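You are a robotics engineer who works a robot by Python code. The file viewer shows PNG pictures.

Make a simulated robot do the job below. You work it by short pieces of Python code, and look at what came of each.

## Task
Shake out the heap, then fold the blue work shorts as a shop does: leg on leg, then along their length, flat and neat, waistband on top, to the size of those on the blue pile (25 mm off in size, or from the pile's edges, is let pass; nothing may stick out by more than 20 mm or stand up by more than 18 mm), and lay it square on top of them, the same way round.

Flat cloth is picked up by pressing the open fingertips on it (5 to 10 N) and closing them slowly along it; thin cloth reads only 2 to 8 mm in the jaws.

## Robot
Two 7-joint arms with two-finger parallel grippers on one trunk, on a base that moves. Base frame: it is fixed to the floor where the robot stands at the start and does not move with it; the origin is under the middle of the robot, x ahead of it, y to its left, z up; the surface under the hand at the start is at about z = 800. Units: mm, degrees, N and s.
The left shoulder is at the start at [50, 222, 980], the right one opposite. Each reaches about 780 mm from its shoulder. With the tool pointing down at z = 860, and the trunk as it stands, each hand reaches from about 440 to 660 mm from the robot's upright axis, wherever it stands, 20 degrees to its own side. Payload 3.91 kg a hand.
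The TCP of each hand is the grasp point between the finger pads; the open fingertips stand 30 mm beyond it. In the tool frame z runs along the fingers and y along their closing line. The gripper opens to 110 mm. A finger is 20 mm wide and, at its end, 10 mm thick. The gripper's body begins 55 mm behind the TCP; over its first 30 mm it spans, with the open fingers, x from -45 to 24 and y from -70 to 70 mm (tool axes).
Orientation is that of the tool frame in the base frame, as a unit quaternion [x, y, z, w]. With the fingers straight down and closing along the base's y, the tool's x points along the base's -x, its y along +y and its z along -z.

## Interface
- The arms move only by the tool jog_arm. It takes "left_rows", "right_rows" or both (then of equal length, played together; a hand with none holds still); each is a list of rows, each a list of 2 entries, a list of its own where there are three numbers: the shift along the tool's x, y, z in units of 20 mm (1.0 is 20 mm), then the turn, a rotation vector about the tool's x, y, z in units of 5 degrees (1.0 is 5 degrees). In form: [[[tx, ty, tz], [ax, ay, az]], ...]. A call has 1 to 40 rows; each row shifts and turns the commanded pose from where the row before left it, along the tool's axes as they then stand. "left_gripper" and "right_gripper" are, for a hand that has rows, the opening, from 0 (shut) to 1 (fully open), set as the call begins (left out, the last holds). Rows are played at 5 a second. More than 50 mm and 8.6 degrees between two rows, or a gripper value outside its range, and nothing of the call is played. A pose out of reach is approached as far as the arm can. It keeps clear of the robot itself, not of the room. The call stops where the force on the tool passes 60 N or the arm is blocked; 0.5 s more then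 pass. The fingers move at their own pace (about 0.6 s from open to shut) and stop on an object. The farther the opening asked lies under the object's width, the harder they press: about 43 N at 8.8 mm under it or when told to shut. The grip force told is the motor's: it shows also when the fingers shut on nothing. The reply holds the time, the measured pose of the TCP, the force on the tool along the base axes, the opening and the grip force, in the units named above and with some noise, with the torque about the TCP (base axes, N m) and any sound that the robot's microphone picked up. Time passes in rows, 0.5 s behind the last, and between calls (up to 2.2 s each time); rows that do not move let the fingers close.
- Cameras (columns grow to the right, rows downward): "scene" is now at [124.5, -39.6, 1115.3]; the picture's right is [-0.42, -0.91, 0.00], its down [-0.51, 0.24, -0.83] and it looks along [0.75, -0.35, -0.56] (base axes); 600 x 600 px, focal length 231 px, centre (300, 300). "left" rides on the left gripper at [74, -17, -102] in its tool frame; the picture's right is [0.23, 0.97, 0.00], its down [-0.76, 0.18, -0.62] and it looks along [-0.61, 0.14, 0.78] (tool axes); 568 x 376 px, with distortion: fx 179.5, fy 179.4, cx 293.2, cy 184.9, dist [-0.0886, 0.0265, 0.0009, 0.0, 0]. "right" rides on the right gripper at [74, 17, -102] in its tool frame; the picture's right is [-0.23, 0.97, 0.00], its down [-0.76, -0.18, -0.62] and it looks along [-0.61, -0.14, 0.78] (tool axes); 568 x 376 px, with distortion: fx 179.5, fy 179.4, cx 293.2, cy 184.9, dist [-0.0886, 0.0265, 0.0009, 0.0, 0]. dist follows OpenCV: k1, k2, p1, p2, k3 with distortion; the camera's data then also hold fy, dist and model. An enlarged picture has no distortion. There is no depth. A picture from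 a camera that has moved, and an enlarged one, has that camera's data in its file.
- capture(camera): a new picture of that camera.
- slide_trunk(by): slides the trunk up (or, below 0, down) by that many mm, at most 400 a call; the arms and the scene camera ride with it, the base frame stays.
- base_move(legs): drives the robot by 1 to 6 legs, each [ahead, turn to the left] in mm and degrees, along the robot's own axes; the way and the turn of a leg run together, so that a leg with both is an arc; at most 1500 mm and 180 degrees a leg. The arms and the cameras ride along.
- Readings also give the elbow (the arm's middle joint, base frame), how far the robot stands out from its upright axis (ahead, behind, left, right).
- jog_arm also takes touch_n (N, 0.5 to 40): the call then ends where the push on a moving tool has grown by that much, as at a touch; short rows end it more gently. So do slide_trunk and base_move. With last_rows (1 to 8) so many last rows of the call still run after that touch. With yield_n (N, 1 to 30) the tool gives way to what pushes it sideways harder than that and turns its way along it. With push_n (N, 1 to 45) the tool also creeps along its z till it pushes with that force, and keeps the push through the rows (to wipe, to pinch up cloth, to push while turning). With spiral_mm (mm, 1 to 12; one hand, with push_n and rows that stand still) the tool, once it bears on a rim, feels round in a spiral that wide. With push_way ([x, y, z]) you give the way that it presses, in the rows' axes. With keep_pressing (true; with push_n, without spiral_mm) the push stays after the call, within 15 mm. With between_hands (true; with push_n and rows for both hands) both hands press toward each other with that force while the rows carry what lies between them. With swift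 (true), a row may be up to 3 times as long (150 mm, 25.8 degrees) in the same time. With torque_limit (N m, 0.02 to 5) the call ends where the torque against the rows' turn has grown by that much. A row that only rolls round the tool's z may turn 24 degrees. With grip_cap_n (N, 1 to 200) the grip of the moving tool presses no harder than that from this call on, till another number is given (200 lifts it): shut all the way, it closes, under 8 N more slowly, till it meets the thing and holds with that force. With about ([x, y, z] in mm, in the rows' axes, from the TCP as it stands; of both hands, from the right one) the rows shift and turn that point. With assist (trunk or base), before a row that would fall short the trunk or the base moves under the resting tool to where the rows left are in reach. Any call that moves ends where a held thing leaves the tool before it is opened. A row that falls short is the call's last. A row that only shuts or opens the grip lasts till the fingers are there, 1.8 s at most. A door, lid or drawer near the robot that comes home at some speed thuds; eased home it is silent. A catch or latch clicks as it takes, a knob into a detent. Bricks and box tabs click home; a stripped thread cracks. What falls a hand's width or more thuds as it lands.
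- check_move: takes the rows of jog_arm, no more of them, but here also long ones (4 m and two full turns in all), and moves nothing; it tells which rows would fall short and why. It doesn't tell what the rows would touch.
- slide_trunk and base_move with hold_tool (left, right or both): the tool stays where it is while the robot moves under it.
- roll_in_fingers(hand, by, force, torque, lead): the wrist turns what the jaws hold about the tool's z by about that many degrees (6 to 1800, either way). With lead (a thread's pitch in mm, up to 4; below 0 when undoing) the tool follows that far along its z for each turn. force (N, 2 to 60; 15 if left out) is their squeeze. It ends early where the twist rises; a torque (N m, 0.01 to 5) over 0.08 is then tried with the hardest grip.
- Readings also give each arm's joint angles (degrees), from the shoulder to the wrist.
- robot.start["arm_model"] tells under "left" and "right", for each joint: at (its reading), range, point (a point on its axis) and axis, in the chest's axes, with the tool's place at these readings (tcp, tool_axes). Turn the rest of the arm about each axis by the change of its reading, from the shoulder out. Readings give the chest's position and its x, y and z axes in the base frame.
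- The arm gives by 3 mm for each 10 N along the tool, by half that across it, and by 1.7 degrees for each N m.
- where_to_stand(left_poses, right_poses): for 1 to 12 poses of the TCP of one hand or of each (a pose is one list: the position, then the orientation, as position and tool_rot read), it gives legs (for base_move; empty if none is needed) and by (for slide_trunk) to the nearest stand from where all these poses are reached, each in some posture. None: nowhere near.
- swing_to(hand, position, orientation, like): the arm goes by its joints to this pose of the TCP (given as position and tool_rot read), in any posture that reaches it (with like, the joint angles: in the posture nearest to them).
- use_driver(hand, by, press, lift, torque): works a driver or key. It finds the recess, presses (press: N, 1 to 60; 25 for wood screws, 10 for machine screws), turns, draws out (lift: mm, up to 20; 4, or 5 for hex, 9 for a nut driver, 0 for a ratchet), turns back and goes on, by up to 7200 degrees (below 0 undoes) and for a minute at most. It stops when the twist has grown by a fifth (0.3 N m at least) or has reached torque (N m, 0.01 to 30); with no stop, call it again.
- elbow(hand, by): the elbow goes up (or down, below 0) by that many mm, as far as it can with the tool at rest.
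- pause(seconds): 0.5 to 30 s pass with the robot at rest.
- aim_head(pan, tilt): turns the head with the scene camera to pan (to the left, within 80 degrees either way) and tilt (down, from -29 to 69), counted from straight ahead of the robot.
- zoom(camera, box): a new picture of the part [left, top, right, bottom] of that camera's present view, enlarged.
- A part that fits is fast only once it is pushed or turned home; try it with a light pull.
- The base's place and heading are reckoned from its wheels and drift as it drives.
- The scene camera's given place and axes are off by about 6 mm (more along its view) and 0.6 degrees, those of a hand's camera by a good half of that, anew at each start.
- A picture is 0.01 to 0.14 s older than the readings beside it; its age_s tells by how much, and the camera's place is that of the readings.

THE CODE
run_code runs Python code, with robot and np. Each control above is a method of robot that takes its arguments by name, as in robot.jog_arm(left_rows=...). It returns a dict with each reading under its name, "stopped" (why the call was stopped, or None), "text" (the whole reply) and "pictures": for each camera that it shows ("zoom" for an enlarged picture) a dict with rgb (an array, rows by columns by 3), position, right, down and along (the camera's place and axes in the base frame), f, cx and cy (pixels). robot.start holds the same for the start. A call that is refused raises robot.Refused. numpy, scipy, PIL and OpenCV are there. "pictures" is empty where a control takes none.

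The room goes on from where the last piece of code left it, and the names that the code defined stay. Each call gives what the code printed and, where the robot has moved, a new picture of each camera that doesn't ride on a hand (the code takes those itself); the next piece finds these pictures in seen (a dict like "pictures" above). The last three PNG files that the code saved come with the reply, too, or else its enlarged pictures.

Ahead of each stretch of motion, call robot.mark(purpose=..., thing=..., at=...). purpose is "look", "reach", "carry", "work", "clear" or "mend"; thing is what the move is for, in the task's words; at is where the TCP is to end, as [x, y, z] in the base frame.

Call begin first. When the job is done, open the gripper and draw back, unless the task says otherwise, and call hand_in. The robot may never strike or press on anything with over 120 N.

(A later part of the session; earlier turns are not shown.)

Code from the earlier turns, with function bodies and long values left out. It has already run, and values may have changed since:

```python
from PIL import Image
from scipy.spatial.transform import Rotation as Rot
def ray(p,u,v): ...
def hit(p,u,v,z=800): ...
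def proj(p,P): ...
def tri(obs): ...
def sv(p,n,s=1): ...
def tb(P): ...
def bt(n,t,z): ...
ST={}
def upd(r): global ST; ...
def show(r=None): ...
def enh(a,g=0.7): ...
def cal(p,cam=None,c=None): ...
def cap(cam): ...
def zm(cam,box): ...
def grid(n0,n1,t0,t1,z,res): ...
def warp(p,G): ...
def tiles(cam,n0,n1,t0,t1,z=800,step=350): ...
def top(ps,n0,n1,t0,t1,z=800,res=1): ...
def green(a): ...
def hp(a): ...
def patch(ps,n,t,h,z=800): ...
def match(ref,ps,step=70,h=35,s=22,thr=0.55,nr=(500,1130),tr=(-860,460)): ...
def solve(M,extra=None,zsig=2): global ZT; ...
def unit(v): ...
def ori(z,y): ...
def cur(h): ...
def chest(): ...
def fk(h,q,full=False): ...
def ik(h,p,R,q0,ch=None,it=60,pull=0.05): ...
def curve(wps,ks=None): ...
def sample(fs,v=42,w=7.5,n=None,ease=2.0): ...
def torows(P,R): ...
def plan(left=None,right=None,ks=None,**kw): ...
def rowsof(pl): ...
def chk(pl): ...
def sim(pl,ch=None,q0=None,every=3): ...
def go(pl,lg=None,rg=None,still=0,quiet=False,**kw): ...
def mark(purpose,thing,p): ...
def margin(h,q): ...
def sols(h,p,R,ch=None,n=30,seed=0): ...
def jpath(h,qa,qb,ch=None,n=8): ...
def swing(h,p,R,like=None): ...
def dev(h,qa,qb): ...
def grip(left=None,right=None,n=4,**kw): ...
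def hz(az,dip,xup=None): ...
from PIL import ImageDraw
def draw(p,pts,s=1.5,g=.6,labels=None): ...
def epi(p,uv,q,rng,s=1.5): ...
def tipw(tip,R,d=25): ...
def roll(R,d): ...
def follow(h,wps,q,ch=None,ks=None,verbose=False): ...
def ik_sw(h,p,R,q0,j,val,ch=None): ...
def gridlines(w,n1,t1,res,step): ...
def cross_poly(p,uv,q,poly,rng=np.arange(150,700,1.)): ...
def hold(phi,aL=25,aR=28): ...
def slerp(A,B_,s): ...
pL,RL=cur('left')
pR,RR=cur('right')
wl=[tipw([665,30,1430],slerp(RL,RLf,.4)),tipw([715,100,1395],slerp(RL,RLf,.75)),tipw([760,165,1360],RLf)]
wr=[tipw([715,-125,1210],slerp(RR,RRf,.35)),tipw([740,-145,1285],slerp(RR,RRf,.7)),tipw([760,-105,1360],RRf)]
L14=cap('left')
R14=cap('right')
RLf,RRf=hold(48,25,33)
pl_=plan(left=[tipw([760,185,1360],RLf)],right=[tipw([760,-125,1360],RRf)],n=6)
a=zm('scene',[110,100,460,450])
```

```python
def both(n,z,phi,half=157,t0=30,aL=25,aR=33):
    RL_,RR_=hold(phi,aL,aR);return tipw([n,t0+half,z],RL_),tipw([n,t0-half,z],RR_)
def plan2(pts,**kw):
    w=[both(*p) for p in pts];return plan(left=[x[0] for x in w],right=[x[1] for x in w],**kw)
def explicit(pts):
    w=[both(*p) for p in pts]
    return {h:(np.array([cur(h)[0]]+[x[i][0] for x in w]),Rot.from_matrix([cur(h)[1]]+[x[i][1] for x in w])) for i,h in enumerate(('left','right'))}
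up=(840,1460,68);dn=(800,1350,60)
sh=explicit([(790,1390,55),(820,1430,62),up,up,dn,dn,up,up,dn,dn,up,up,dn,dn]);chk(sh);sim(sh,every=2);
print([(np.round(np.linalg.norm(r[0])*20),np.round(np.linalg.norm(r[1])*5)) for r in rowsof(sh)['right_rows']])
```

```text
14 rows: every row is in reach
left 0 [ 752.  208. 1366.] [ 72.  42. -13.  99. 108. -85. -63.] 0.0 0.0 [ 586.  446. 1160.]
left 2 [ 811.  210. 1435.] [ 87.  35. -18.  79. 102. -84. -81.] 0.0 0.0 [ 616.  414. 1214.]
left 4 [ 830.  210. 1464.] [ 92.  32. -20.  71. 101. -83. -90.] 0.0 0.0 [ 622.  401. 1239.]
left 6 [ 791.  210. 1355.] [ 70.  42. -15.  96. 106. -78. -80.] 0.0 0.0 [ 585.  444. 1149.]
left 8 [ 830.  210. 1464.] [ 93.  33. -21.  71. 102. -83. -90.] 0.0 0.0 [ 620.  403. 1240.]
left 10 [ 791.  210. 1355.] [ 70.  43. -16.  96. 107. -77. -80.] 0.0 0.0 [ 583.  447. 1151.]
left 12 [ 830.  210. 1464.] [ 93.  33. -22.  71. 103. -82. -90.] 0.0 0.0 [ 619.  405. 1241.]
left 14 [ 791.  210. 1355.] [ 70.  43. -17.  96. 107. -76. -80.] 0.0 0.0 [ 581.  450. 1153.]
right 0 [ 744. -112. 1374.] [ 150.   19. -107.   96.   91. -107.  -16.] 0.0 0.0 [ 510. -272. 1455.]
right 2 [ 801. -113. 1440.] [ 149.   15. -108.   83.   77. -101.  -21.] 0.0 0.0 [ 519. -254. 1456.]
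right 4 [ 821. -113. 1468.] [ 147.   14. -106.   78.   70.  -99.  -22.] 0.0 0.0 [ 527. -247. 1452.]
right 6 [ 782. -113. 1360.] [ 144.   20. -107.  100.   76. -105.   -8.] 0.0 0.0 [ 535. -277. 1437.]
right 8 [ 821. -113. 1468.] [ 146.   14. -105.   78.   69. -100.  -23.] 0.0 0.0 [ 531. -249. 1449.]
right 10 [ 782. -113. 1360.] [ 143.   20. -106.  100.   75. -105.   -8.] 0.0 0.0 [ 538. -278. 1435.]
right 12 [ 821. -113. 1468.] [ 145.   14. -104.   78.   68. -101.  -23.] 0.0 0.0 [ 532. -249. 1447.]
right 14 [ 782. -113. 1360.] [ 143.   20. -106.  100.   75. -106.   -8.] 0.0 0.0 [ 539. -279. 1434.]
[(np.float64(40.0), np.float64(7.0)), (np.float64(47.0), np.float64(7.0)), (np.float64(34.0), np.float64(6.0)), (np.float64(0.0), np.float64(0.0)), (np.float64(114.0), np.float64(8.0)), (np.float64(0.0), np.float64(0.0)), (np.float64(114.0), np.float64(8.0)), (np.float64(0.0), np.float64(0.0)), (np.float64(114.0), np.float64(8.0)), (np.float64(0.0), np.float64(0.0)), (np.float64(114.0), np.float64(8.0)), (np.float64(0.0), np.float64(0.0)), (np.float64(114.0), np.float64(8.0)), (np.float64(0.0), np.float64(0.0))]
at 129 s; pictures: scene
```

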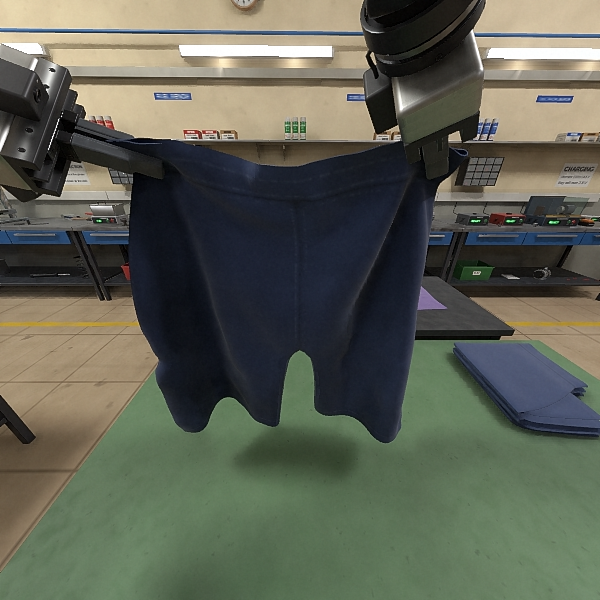

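```python
mark('work','shake out the blue work shorts',sh['right'][0][-1])
go(sh,swift=True)
```

```text
left at [ 790.7  208.6 1356.8] err [-0.2 -1.1  1.5] 0.4 F [0.0, -2.4, 0.6] open 3.2 grip 42.6 q [ 69.  37. -10.  96. 101. -83. -79.]
right at [ 780.6 -113.5 1360. ] err [-1.3 -0.1 -0.5] 0.1 F [2.4, 1.1, -3.1] open 3.2 grip 42.6 q [ 148.   18. -112.  100.   80. -100.   -6.]
rows 14 t 132.7 stopped None ["left joints allow a turn about the tool's z of: [90.0, -260.0]", "right joints allow a turn about the tool's z of: [180.0, -160.0]"]
at 133 s; pictures: scene
```

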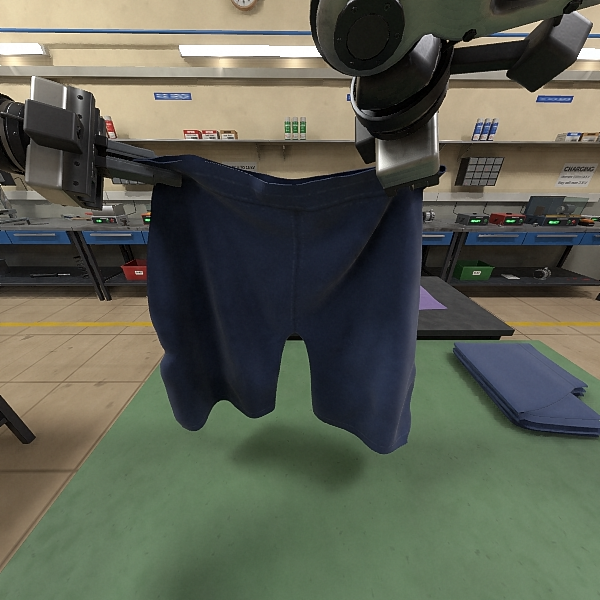

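```python
a=zm('scene',[120,110,460,450]);draw(a,[],1.7,.5).save('a.png')
R14=cap('right');L14=cap('left');sv(enh(np.vstack([L14['rgb'],R14['rgb']]),.6),'b.png',1.6)
```

```text
at 137 s; pictures: a.png, b.png
```

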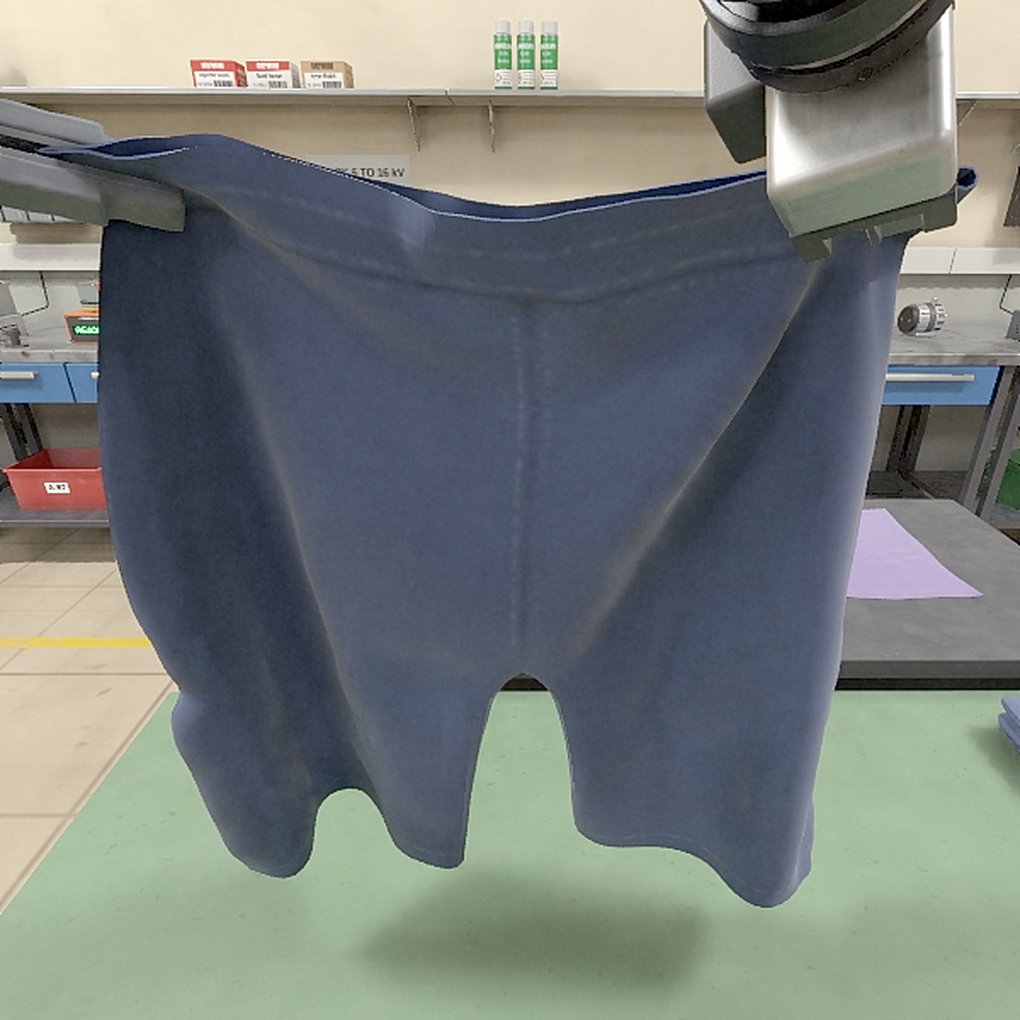

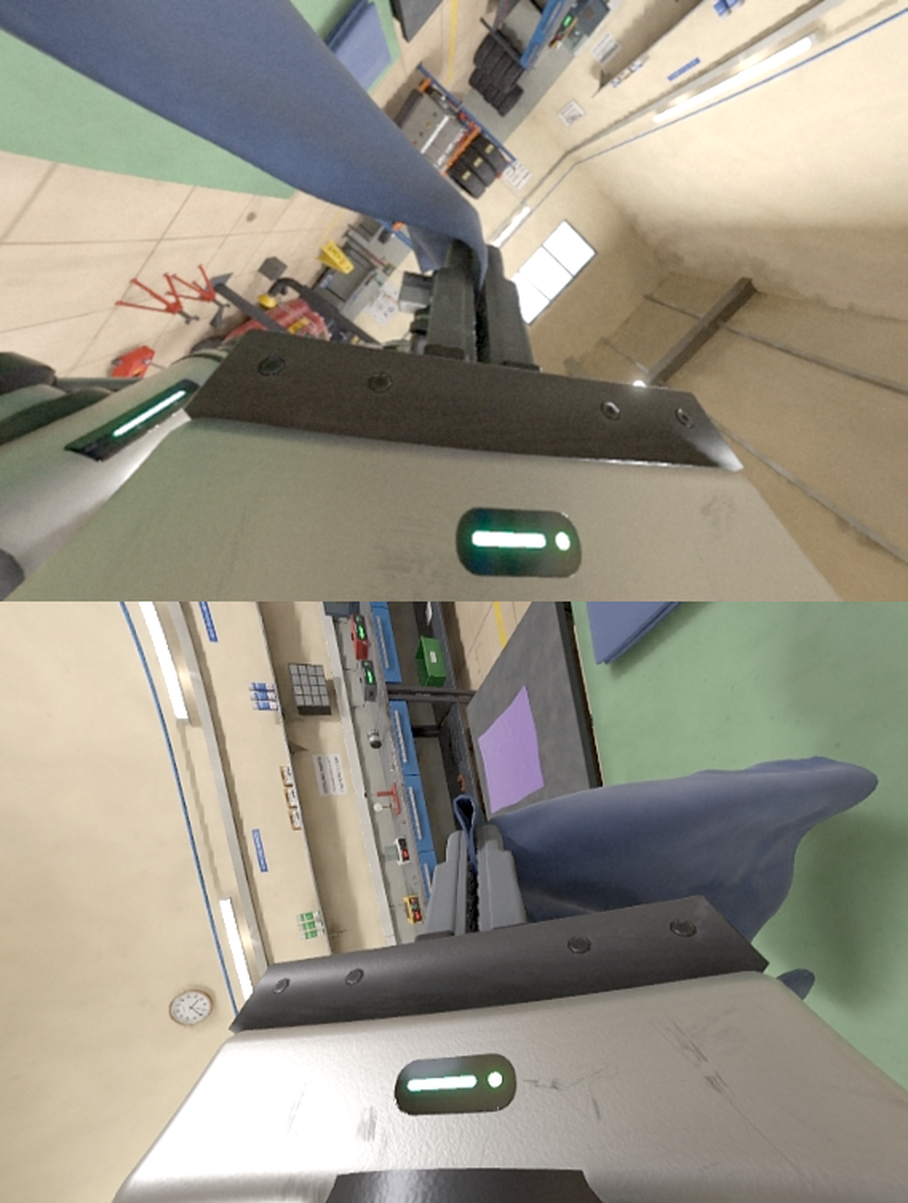

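```python
def stand(n,t,hd,z): return np.array([n,t,z],float),Rot.from_euler('z',hd,degrees=True).as_matrix()
def slack(h,p,R,ch):
    c,Rc=ch;w=np.array(p)-190*R[:,2];sh=c+Rc@[50,222 if h=='left' else -222,0]
    return round(587-np.linalg.norm(w-sh)),(Rc.T@(w-c)).round(0).astype(int).tolist()
def rotN(R,a): return Rot.from_euler('x',a,degrees=True).as_matrix()@R
def dipT(R,a): return Rot.from_euler('y',a,degrees=True).as_matrix()@R
Rflat=hold(90)[1]
for dt in(-60,0,60):
  for z in(1080,1160):
    t0=30+dt;print('dt',dt,'z',z)
    for nm,hd,pn,Rn,pf,Rf in(
      ('start',-38,(505,t0-160,815),dipT(Rflat,45),(945,t0-265,800),ori([.5,0.1,-.87],[0,1,0])),
      ('end',12,(505,t0+160,825),dipT(rotN(Rflat,-160),45),(945,t0+265,820),ori([.6,-.45,-.66],[0,.8,-.55]))):
        ch_=stand(295,30,hd,z)
        print('  ',nm,'near',slack('right',*tipw(pn,Rn),ch_),'far',slack('left',*tipw(pf,Rf,30),ch_))
ch_=stand(295,30,-38,1120);q,ep,er,el=ik('right',*tipw((505,-130,815),dipT(Rflat,45)),[40,60,-60,130,30,-90,0],ch_);print(q.round(0),ep,el.round(0))
for s in np.linspace(0,1,9):
    ch_=stand(295,30,-38+50*np.clip((s-.25)*2,0,1),1120);a_=np.pi*s
    q,ep,er,el=ik('right',*tipw((505,30-160*np.cos(a_),815+150*np.sin(a_)),dipT(rotN(Rflat,-160*s),45)),q,ch_);print(q.round(0),round(ep),round(er),el.round(0))
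```

```text
dt -60 z 1080
   start near (353, [133, -47, -131]) far (-31, [640, 60, -90])
   end near (326, [51, -6, -145]) far (54, [570, 190, -115])
dt -60 z 1160
   start near (301, [133, -47, -211]) far (-48, [640, 60, -170])
   end near (275, [51, -6, -225]) far (31, [570, 190, -195])
dt 0 z 1080
   start near (325, [96, 0, -131]) far (15, [603, 107, -90])
   end near (276, [64, 53, -145]) far (42, [582, 248, -115])
dt 0 z 1160
   start near (277, [96, 0, -211]) far (-3, [603, 107, -170])
   end near (231, [64, 53, -225]) far (20, [582, 248, -195])
dt 60 z 1080
   start near (287, [59, 47, -131]) far (59, [566, 154, -90])
   end near (222, [76, 112, -145]) far (24, [595, 307, -115])
dt 60 z 1160
   start near (245, [59, 47, -211]) far (40, [566, 154, -170])
   end near (184, [76, 112, -225]) far (2, [595, 307, -195])
[   5.   11.  -83.  130.  -47. -104.  -52.] 2.3384744345582607e-13 [ 195. -221.  825.]
[-12.   7. -71. 130. -56. -91. -62.] 0 0 [ 142. -156.  828.]
[-17.   6. -74. 137. -64. -84. -86.] 0 0 [ 125. -134.  834.]
[ -19.    4.  -82.  140.  -70.  -80. -107.] 0 0 [ 123. -119.  837.]
[ -24.    2.  -88.  140.  -83.  -79. -120.] 0 0 [ 140. -132.  847.]
[ -28.   -1.  -90.  135.  -92.  -78. -132.] 0 0 [ 166. -141.  857.]
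[ -28.   -5.  -88.  129.  -93.  -77. -142.] 0 0 [ 204. -148.  860.]
[ -26.   -6.  -83.  124.  -89.  -78. -153.] 0 0 [ 258. -155.  854.]
[ -12.   -3.  -84.  120.  -71.  -83. -165.] 0 0 [ 322. -157.  830.]
[  13.    2.  -96.  118.  -45.  -96. -164.] 0 0 [ 451. -156.  829.]
at 137 s; pictures: none, as the robot has not moved
```

```python
X,e=tri([(a,770/1.7,905/1.7),(R14,876/1.6,(778-602)/1.6)]);print(tb(X).round(0),e)
lay=[(870,1340,62,158,45,33,33),(935,1300,65,158,60,38,33),(890,1235,65,159,60,36,33),(760,1085,62,160,60,30,33),(640,940,50,160,60,27,33)]
pl_=plan2(lay,v=40,ease=2);chk(pl_);sim(pl_,every=3);
```

```text
[ 764. -131.  934.] [7.693034399033296, 7.693034399033312]
18 rows: every row is in reach
left 0 [ 791.  209. 1357.] [ 69.  37. -10.  95. 102. -82. -79.] 0.0 0.0 [ 596.  428. 1141.]
left 3 [ 864.  225. 1345.] [ 74.  36. -18.  83.  94. -79. -88.] 0.0 0.0 [ 606.  421. 1160.]
left 6 [ 901.  239. 1271.] [ 64.  37. -18.  82.  92. -71. -99.] 0.0 0.0 [ 591.  426. 1121.]
left 9 [ 829.  240. 1182.] [  38.   45.   -8.  103.   99.  -65. -101.] 0.0 0.0 [ 512.  459. 1053.]
left 12 [ 753.  242. 1096.] [   9.   45.    6.  115.  104.  -62. -110.] 0.0 0.0 [ 419.  464. 1007.]
left 15 [ 680.  242. 1007.] [ -14.   38.   15.  120.  106.  -66. -121.] 0.0 0.0 [329. 440. 981.]
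left 18 [631. 242. 947.] [ -25.   32.   17.  120.  104.  -70. -127.] 0.0 0.0 [278. 415. 976.]
right 0 [ 781. -114. 1360.] [ 147.   19. -111.  100.   79. -101.   -7.] 0.0 0.0 [ 522. -272. 1448.]
right 3 [ 855.  -99. 1349.] [ 138.   13. -112.   85.   70.  -96.  -11.] 0.0 0.0 [ 565. -242. 1422.]
right 6 [ 899.  -85. 1277.] [ 126.   10. -113.   83.   59.  -94.   -3.] 0.0 0.0 [ 606. -227. 1377.]
right 9 [ 825.  -86. 1188.] [ 123.   13. -116.  106.   58. -103.   17.] 0.0 0.0 [ 614. -243. 1361.]
right 12 [ 748.  -86. 1102.] [ 119.    7. -122.  121.   63. -107.   38.] 0.0 0.0 [ 627. -217. 1344.]
right 15 [ 673.  -86. 1013.] [ 111.   -4. -129.  127.   68. -106.   58.] 0.0 0.0 [ 642. -160. 1305.]
right 18 [624. -86. 953.] [ 102.  -10. -133.  127.   70. -104.   66.] 0.0 0.0 [ 649. -128. 1258.]
at 141 s; pictures: scene
```

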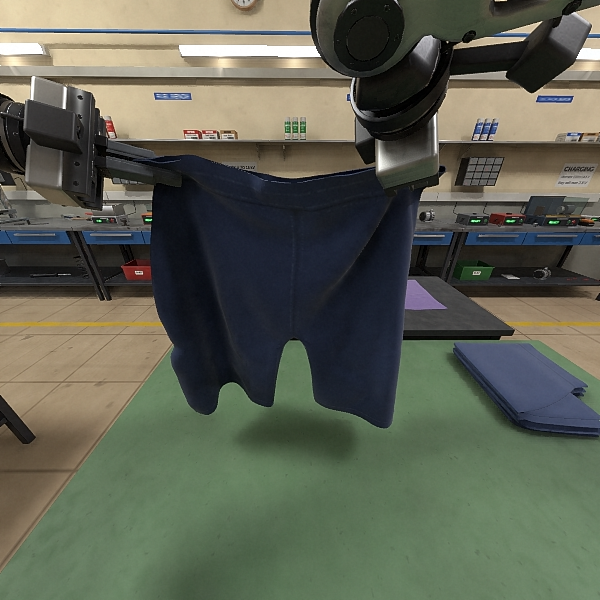

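```python
mark('work','lay the blue work shorts flat',cur('right')[0])
upd(robot.elbow(hand='right',by=-230));show()
def both(n,z,phi,half=157,t0=30,aL=25,aR=33,dipL=0):
    RL_,RR_=hold(phi,aL,aR);RL_=rotN(RL_,dipL);return tipw([n,t0+half,z],RL_),tipw([n,t0-half,z],RR_)
print(rotN(hold(45)[0],20)[:,2])
lay=[(835,1345,62,157,35,29,33,0),(890,1325,64,158,42,34,33,0),(930,1285,66,159,48,38,33,0),(938,1222,66,159,50,38,33,0),(897,1160,65,160,50,36,33,0),(842,1100,62,160,50,33,33,0),(787,1042,58,160,50,30,33,0),(733,988,54,160,50,28,33,3),(683,943,50,160,50,26,33,7),(640,908,46,160,50,25,33,11),(605,882,42,160,50,25,33,15),(578,864,39,160,50,25,33,18),(560,854,37,160,50,25,33,20),(552,850,36,160,50,25,33,21)]
pl_=explicit(lay);chk(pl_);sim(pl_,every=3);
```

```text
t 142.1 stopped None
left ntz [ 791.2  208.8 1356.2] rot [0.759, 0.173, -0.157, 0.607] F [0.4, -2.1, -1.2] open 3.2 grip 43.4 q [68.6, 36.8, -9.6, 95.5, 101.3, -83.2, -79.0] elb [ 597.  425. 1140.]
right ntz [ 781.6 -113.9 1359.7] rot [-0.336, 0.772, -0.537, 0.057] F [1.4, 0.6, -3.1] open 3.2 grip 43.3 q [133.7, 21.8, -95.0, 100.1, 66.9, -114.2, -10.9] elb [ 567. -286. 1404.]
base nt [311.  30.] -24.0 chest [299.9, -97.5, 1209.4] out [510.0, 290.0, 460.0, 370.0] head [0.0, 28.1]
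[ 0.29883624 -0.74944273 -0.59078973]
14 rows: right hand would fall short: row 14 (row 14: the arm would meet the robot's body; short by 7.0 mm and 1.0 degrees; the last pose is in reach with the trunk moved by -100.0 mm; with assist the robot looks for a place from which the rows are in reach)
left 0 [ 791.  209. 1356.] [ 69.  37. -10.  96. 102. -83. -79.] 0.0 0.0 [ 597.  428. 1141.]
left 3 [ 916.  227. 1291.] [ 68.  34. -19.  79.  89. -72. -98.] 0.0 0.0 [ 608.  409. 1135.]
left 6 [ 830.  231. 1106.] [  28.   41.   -7.  101.   98.  -62. -109.] 0.0 0.0 [ 490.  445. 1019.]
left 9 [675. 231. 953.] [ -15.   43.    6.  118.  101.  -61. -120.] 0.0 0.0 [331. 456. 995.]
left 12 [571. 229. 879.] [ -39.   42.    9.  128.   87.  -57. -116.] 0.0 0.0 [ 246.  455. 1027.]
left 14 [546. 228. 866.] [ -44.   41.   10.  130.   81.  -57. -114.] 0.0 0.0 [ 227.  451. 1036.]
right 0 [ 782. -114. 1360.] [ 136.   21.  -98.  100.   69. -112.  -10.] 0.0 0.0 [ 560. -285. 1413.]
right 3 [ 911.  -97. 1294.] [ 124.   12. -109.   80.   55.  -95.   -8.] 0.0 0.0 [ 611. -238. 1368.]
right 6 [ 823.  -96. 1110.] [ 110.   15. -116.  107.   49. -105.   20.] 0.0 0.0 [ 639. -253. 1302.]
right 9 [667. -96. 956.] [  95.    4. -128.  124.   57. -112.   51.] 0.0 0.0 [ 660. -200. 1224.]
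right 12 [565. -96. 880.] [  83.   -6. -136.  125.   62. -109.   65.] 0.0 0.0 [ 653. -149. 1158.]
right 14 [540. -96. 867.] [  80.   -9. -137.  125.   63. -108.   68.] 0.0 0.0 [ 648. -138. 1143.]
at 143 s; pictures: scene
```

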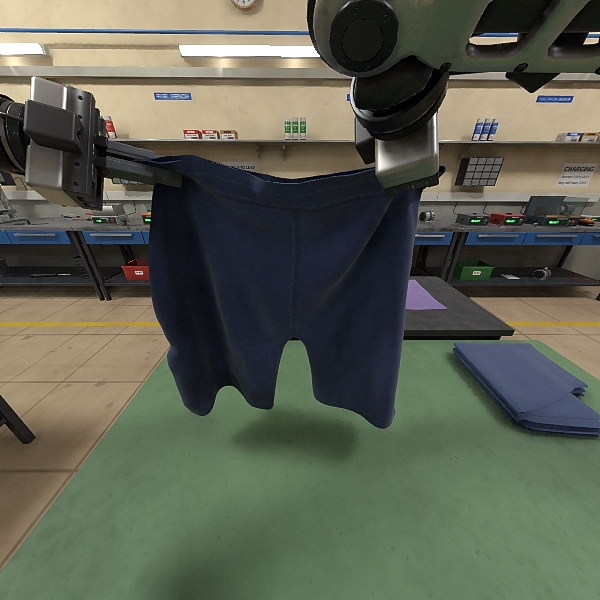

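```python
lay=[(a_[0],a_[1],a_[2],a_[3],30,a_[5],33-0.7*i,a_[7]) for i,a_ in enumerate(lay[:12])]+[(570,860,38,160,30,25,25,19)]
pl_=explicit(lay);chk(pl_)
mark('work','lay the blue work shorts flat',pl_['right'][0][-1])
go(pl_,swift=True)
upd(robot.aim_head(pan=0,tilt=55));
```

```text
13 rows: every row is in reach
left at [563.1 207.1 875. ] err [-0.4 -1.7 -0.2] 0.2 F [0.7, -1.7, 0.4] open 3.2 grip 43.3 q [ -38.   41.    5.  130.   80.  -56. -111.]
right at [ 554.  -118.9  879.7] err [-2.1  0.6  1.8] 0.2 F [1.8, 2.4, -1.0] open 3.2 grip 43.1 q [  80.    4. -137.  135.   47. -111.   63.]
rows 13 t 148.8 stopped None ["left joints allow a turn about the tool's z of: [60.0, -290.0]", "right joints allow a turn about the tool's z of: [20.0, -250.0]"]
at 150 s; pictures: scene
```

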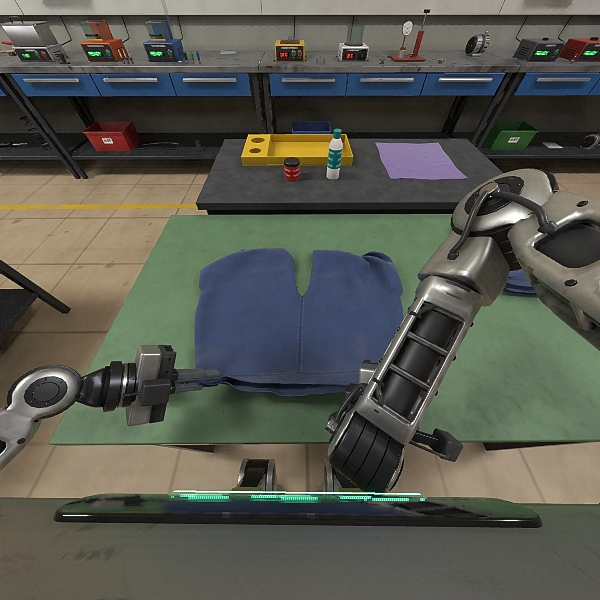

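```python
a=zm('scene',[185,215,415,445]);b=zm('scene',[330,230,430,330])
draw(a,[],1.7,.65).save('a.png');draw(b,[],1.4,.6).save('b.png')
R15=cap('right');L15=cap('left');sv(enh(np.vstack([L15['rgb'],R15['rgb']]),.7),'c.png',1.7)
```

```text
at 150 s; pictures: a.png, b.png, c.png
```

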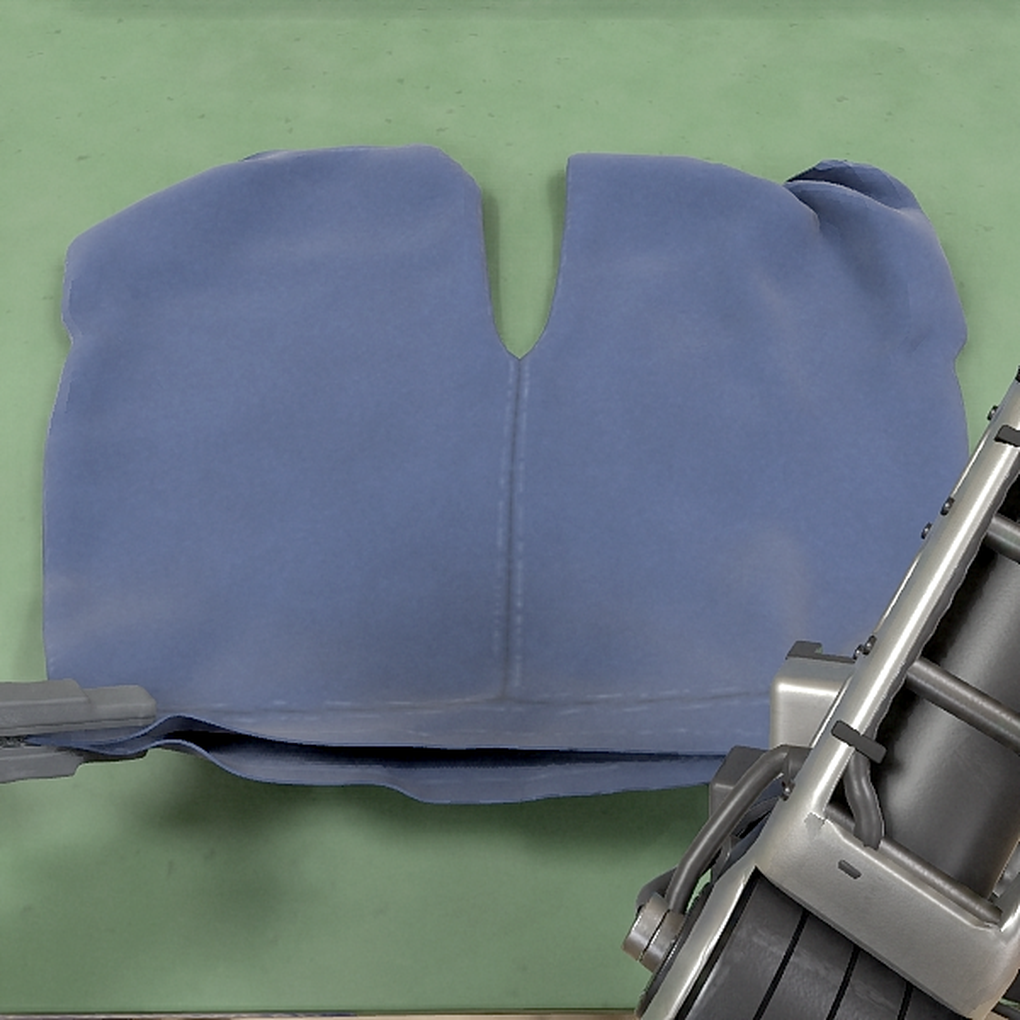

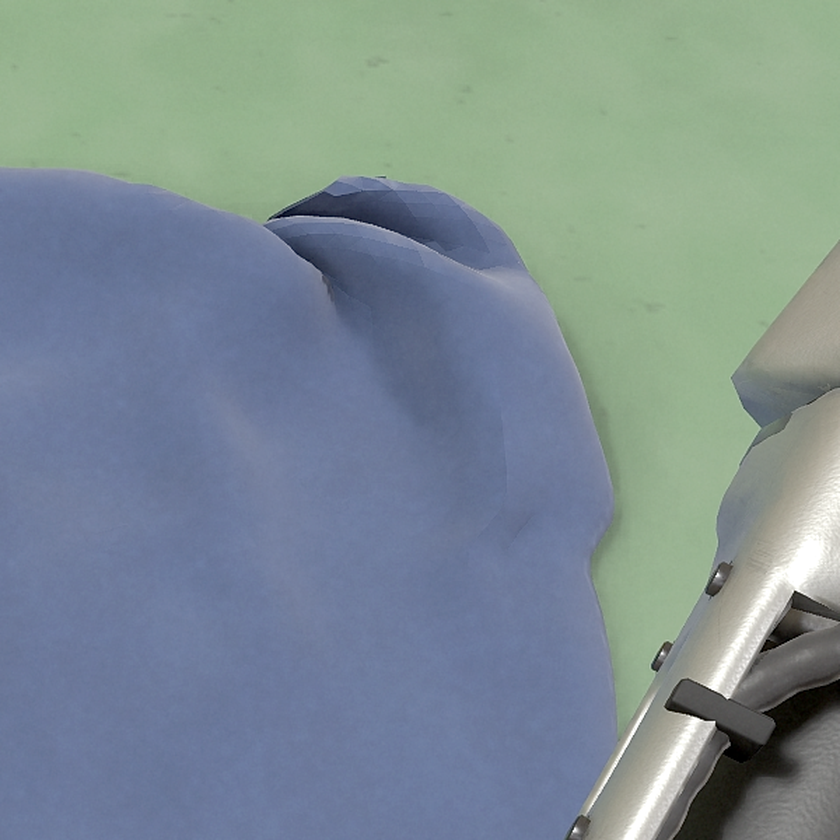

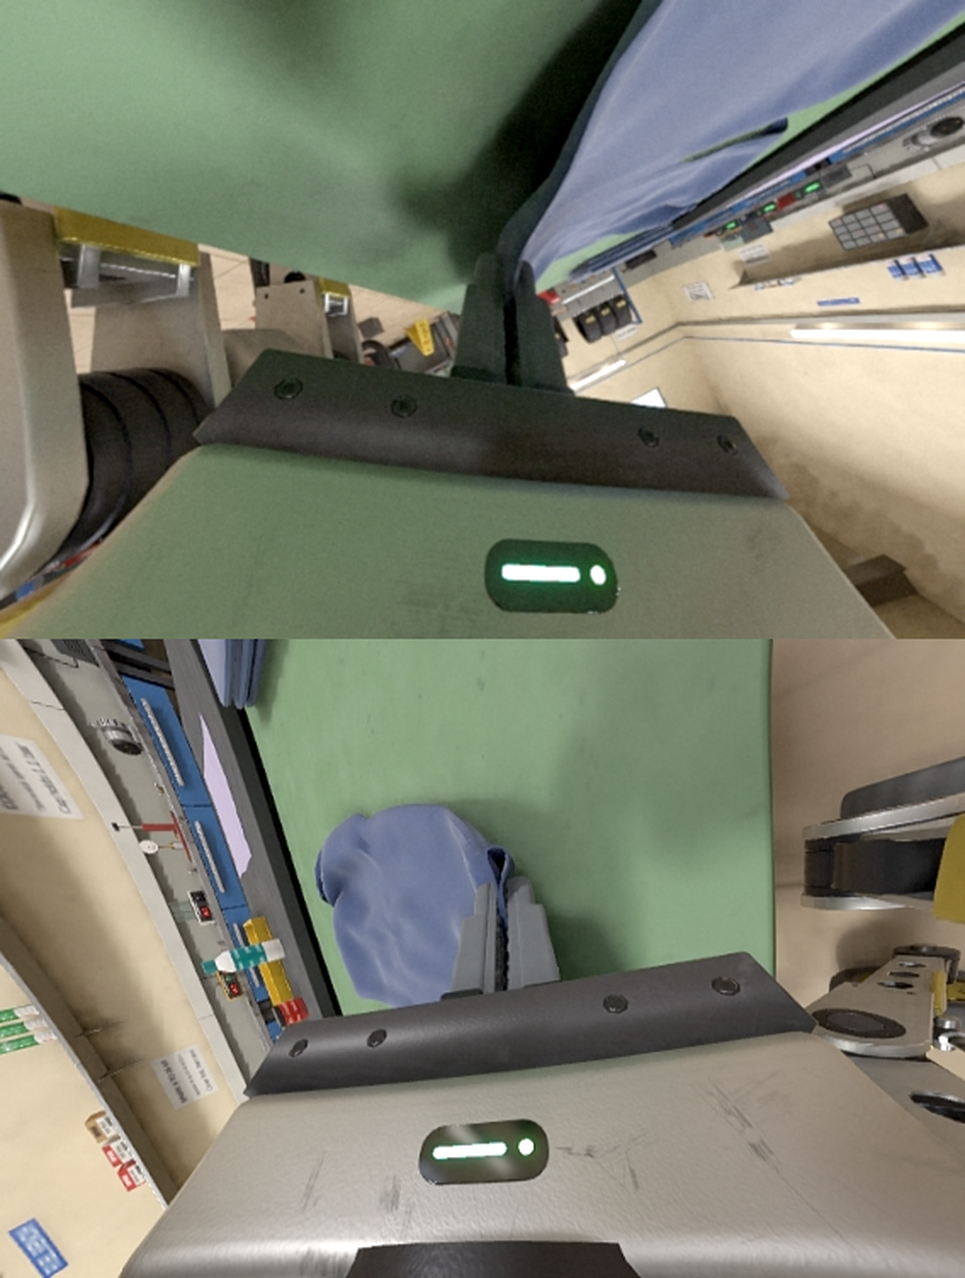

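```python
def topv(ps,n0,n1,t0,t1,z=808,s=1.4,step=50,g=.7,pts=()):
    w=enh(top(ps,n0,n1,t0,t1,z,1/s),g);im=Image.fromarray(w).convert('RGBA');ov=Image.new('RGBA',im.size,(0,0,0,0));d=ImageDraw.Draw(ov)
    for n in range(int(n1//step*step),int(n0),-step): d.line([0,(n1-n)*s,w.shape[1],(n1-n)*s],fill=(255,255,0,70),width=1);d.text((2,(n1-n)*s),str(n),fill=(200,0,0,255))
    for t in range(int(t1//step*step),int(t0),-step): d.line([(t1-t)*s,0,(t1-t)*s,w.shape[0]],fill=(255,255,0,70),width=1);d.text(((t1-t)*s+2,2),str(t),fill=(200,0,0,255))
    for P in pts:
        u,v=(t1-P[1])*s,(n1-P[0])*s;d.ellipse([u-3,v-3,u+3,v+3],outline=(255,0,0,255))
    return Image.alpha_composite(im,ov).convert('RGB')
topv([cap('scene'),a,b],440,1060,-320,380).save('a.png')
c=zm('scene',[185,225,305,345]);draw(c,[],1.5,.6).save('b.png')
```

```text
at 150 s; pictures: a.png, b.png
```

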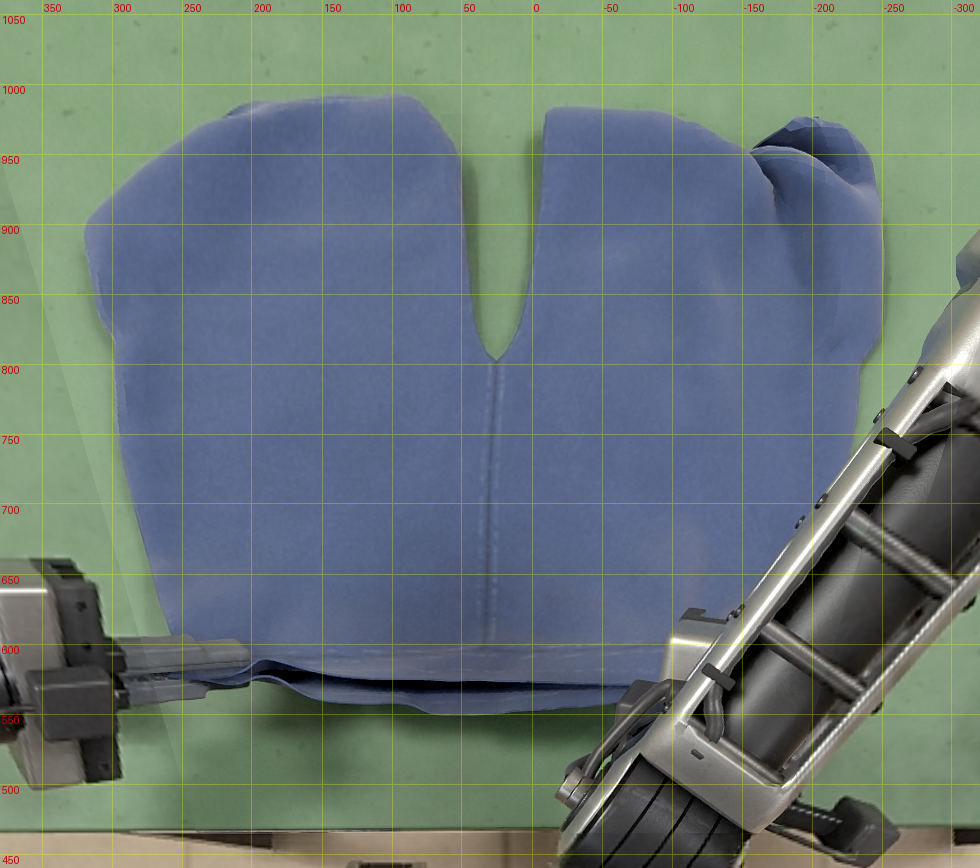

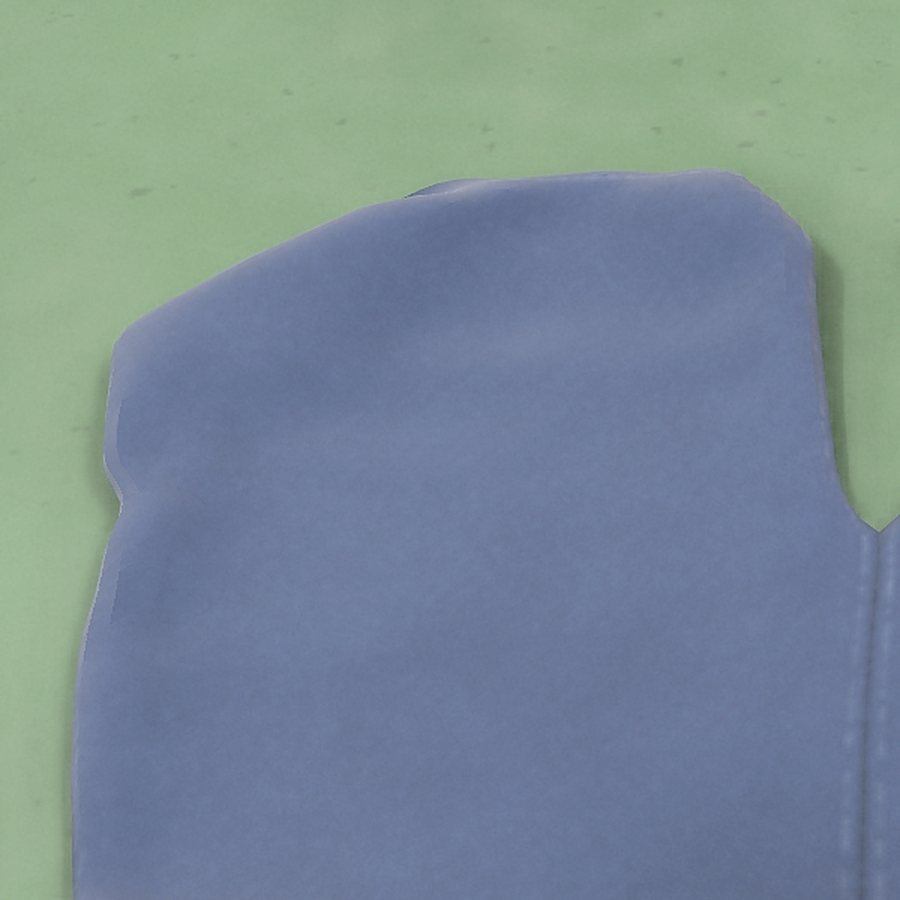

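```python
mark('work','drag the blue work shorts flat',cur('right')[0]+[-105,0,0])
upd(robot.base_move(legs=[[-105,0]]));show()
a=zm('scene',[185,215,415,445])
topv([cap('scene'),a],380,1000,-320,380).save('a.png')
b=zm('scene',[320,230,420,330]);draw(b,[],1.3,.6).save('b.png')
c=zm('scene',[185,225,305,345]);draw(c,[],1.3,.6).save('c.png')
```

```text
t 151.8 stopped None
left ntz [457.9 207.7 875.3] rot [0.846, 0.297, -0.177, 0.407] F [1.5, -1.2, 2.0] open 3.2 grip 42.7 q [-38.3, 41.4, 4.8, 130.5, 80.3, -55.5, -110.9] elb [ 140.  452. 1022.]
right ntz [ 448.1 -117.8  879.6] rot [-0.448, 0.811, -0.377, 0.001] F [-0.1, 0.8, -1.6] open 3.2 grip 43.2 q [79.6, 3.5, -137.2, 134.7, 47.4, -111.2, 63.4] elb [ 546. -199. 1141.]
base nt [207.  29.] -24.1 chest [203.0, -53.9, 1209.2] out [410.0, 290.0, 490.0, 300.0] head [0.0, 55.0]
at 152 s; pictures: scene, a.png, b.png, c.png
```

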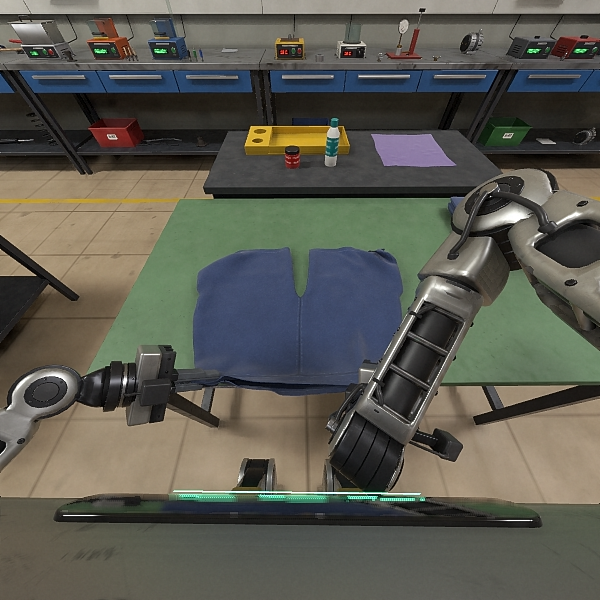

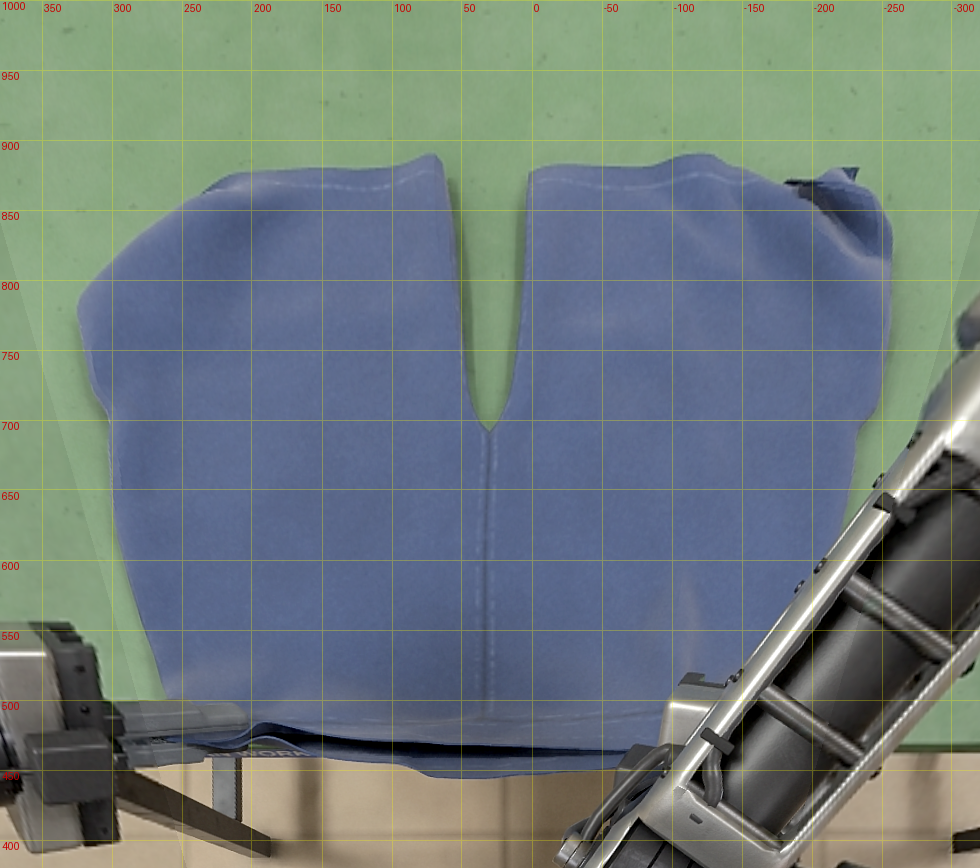

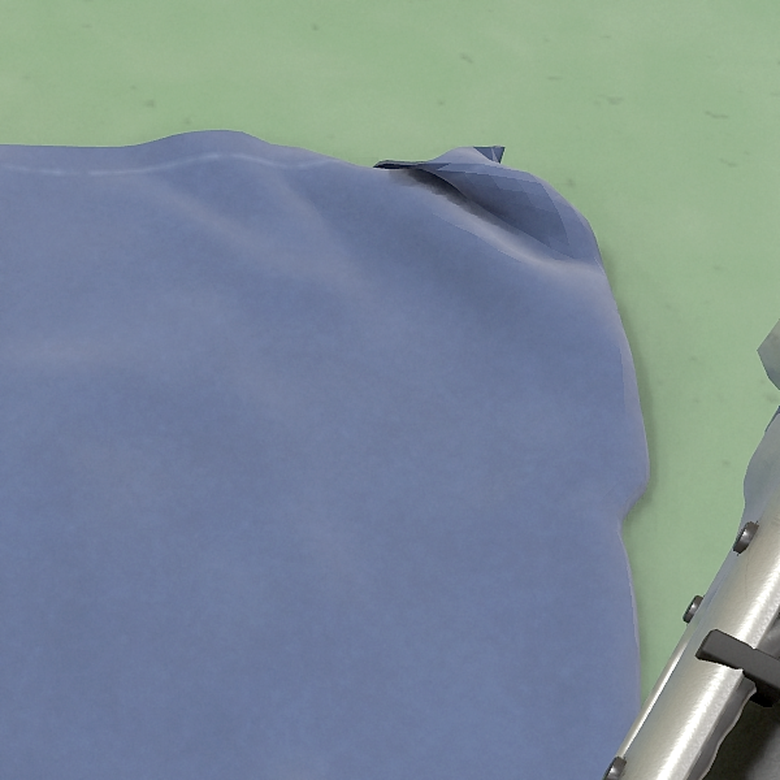

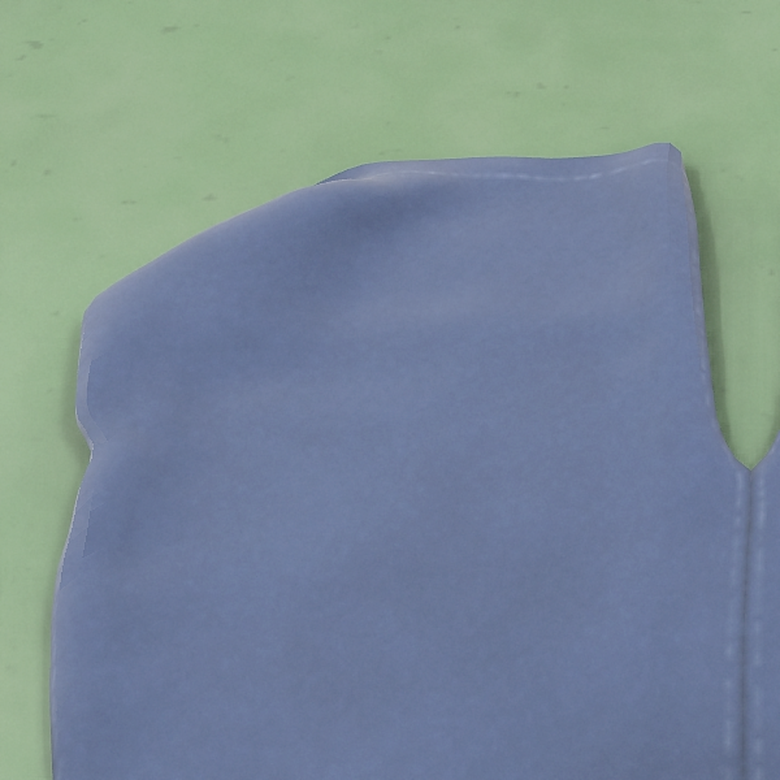

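```python
def hull(R,op=0):
    pts=[]
    for (x0,x1),y,(z0,z1) in(((-10,10),op/2+10,(30,0)),((-24,24),70,(-55,-65)),((-26,26),82,(-65,-112)),((-47,0),20,(-55,-95)),((55,95),36,(-85,-125)),((-50,50),50,(-115,-240))):
        pts+=[(x,yy,z) for x in(x0,x1) for yy in(-y,y) for z in(z0,z1)]
    return np.array(pts)@R.T
def low(p,R,op=0):
    H=hull(R,op)+p;return round(H[:8,2].min()),round(H[8:,2].min())
wl,wr=both(468,826,42,160,30,25,25,27)
print(low(*wl,30),low(*wr),wl[1].round(2))
pl_=plan(left=[wl],right=[wr],v=14,n=5);chk(pl_)
mark('work','lay the blue work shorts flat',wl[0])
go(pl_)
mark('clear','waistband corner of the blue work shorts',wl[0]-wl[1][:,2]*70)
grip(left=0.22,n=2)
pL,RL=cur('left')
Rp=ori([0,0,-1],[0,-1,0]);print(Rp)
out=pL+[-8,55,22]
pl_=plan(left=[(out,RL),([560,300,915],slerp(RL,Rp,.55)),([705,300,900],Rp)],v=36);chk(pl_);sim(pl_,every=4);
```

```text
(804, 829) (813, 824) [[ 0.61  0.74  0.28]
 [ 0.68 -0.3  -0.66]
 [-0.41  0.6  -0.69]]
5 rows: right hand would fall short: row 2, 3, 4, 5 (row 2: the arm would meet the robot's body; short by 9.0 mm and 1.0 degrees; the last pose is in reach with the trunk moved by -100.0 mm; with assist the robot looks for a place from which the rows are in reach)
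left at [458.8 206.7 864.8] err [-2.1  0.1 21.5] 6.4 F [2.5, -1.6, 0.9] open 3.2 grip 43.0 q [ -37.   41.    3.  130.   76.  -55. -111.]
right at [ 448.  -117.7  879. ] err [-4.9  1.8 36.2] 4.0 F [-0.1, 2.5, -1.5] open 3.2 grip 42.0 q [  80.    3. -137.  134.   47. -111.   63.]
rows 5 t 153.0 stopped None ["right hand out of reach, approached as far as the arm can: row 2 (row 2: the arm would meet the robot's body; short by 9.0 mm and 1.0 degrees)", "left joints allow a turn about the tool's z of: [70.0, -290.0]", "right joints allow a turn about the tool's z of: [20.0, -90.0]"]
left at [458.5 207.5 864.7] F [1.0, -0.7, 1.9] open 24.3 grip 0.1
t 154.0 None ['left_mean force: [1.32, -1.26, 1.35]', 'right_mean force: [-0.19, 2.29, -1.29]']
[[ 1.  0.  0.]
 [ 0. -1.  0.]
 [ 0.  0. -1.]]
15 rows: every row is in reach
left 0 [459. 207. 865.] [ -38.   42.    3.  130.   77.  -54. -111.] 0.0 0.0 [ 142.  453. 1021.]
left 4 [467. 283. 901.] [ -42.   49.   21.  128.   91.  -65. -120.] 0.0 0.0 [ 148.  483. 1055.]
left 8 [538. 299. 914.] [  -4.   66.   -9.  120.   86.  -74. -120.] 0.0 0.0 [ 274.  524. 1085.]
left 12 [641. 300. 910.] [  39.   51.  -42.  100.   70.  -93. -135.] 0.0 0.0 [ 396.  476. 1066.]
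left 15 [705. 300. 900.] [  55.   43.  -59.   84.   65.  -92. -147.] 0.0 0.0 [ 454.  443. 1087.]
at 154 s; pictures: scene
```

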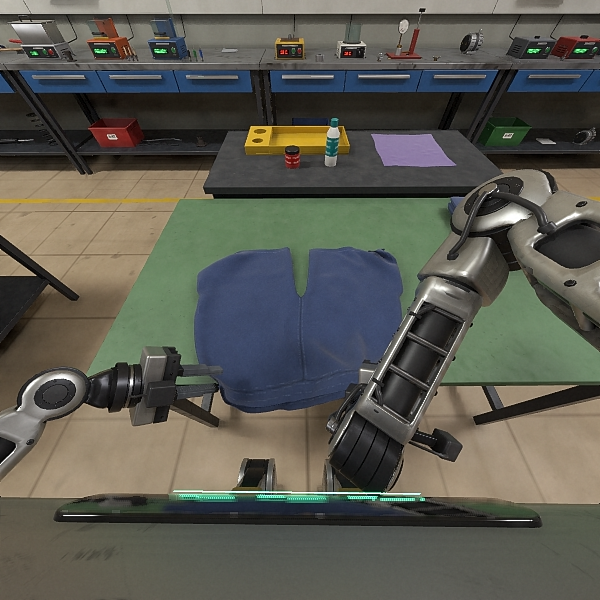

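```python
def chk(pl,strict=True):
    rw=rowsof(pl);n=len(next(iter(rw.values())))
    r=robot.check_move(**{k:v[:40] for k,v in rw.items()});print(n,'rows:',r['text'][:700])
    if strict and 'every row is in reach' not in r['text']: raise RuntimeError('falls short')
a=zm('scene',[180,215,410,445])
topv([cap('scene'),a],360,980,-320,380).save('a.png')
L16=cap('left');R16=cap('right');sv(enh(np.vstack([L16['rgb'],R16['rgb']]),.7),'b.png',1.7)
```

```text
at 154 s; pictures: a.png, b.png
```

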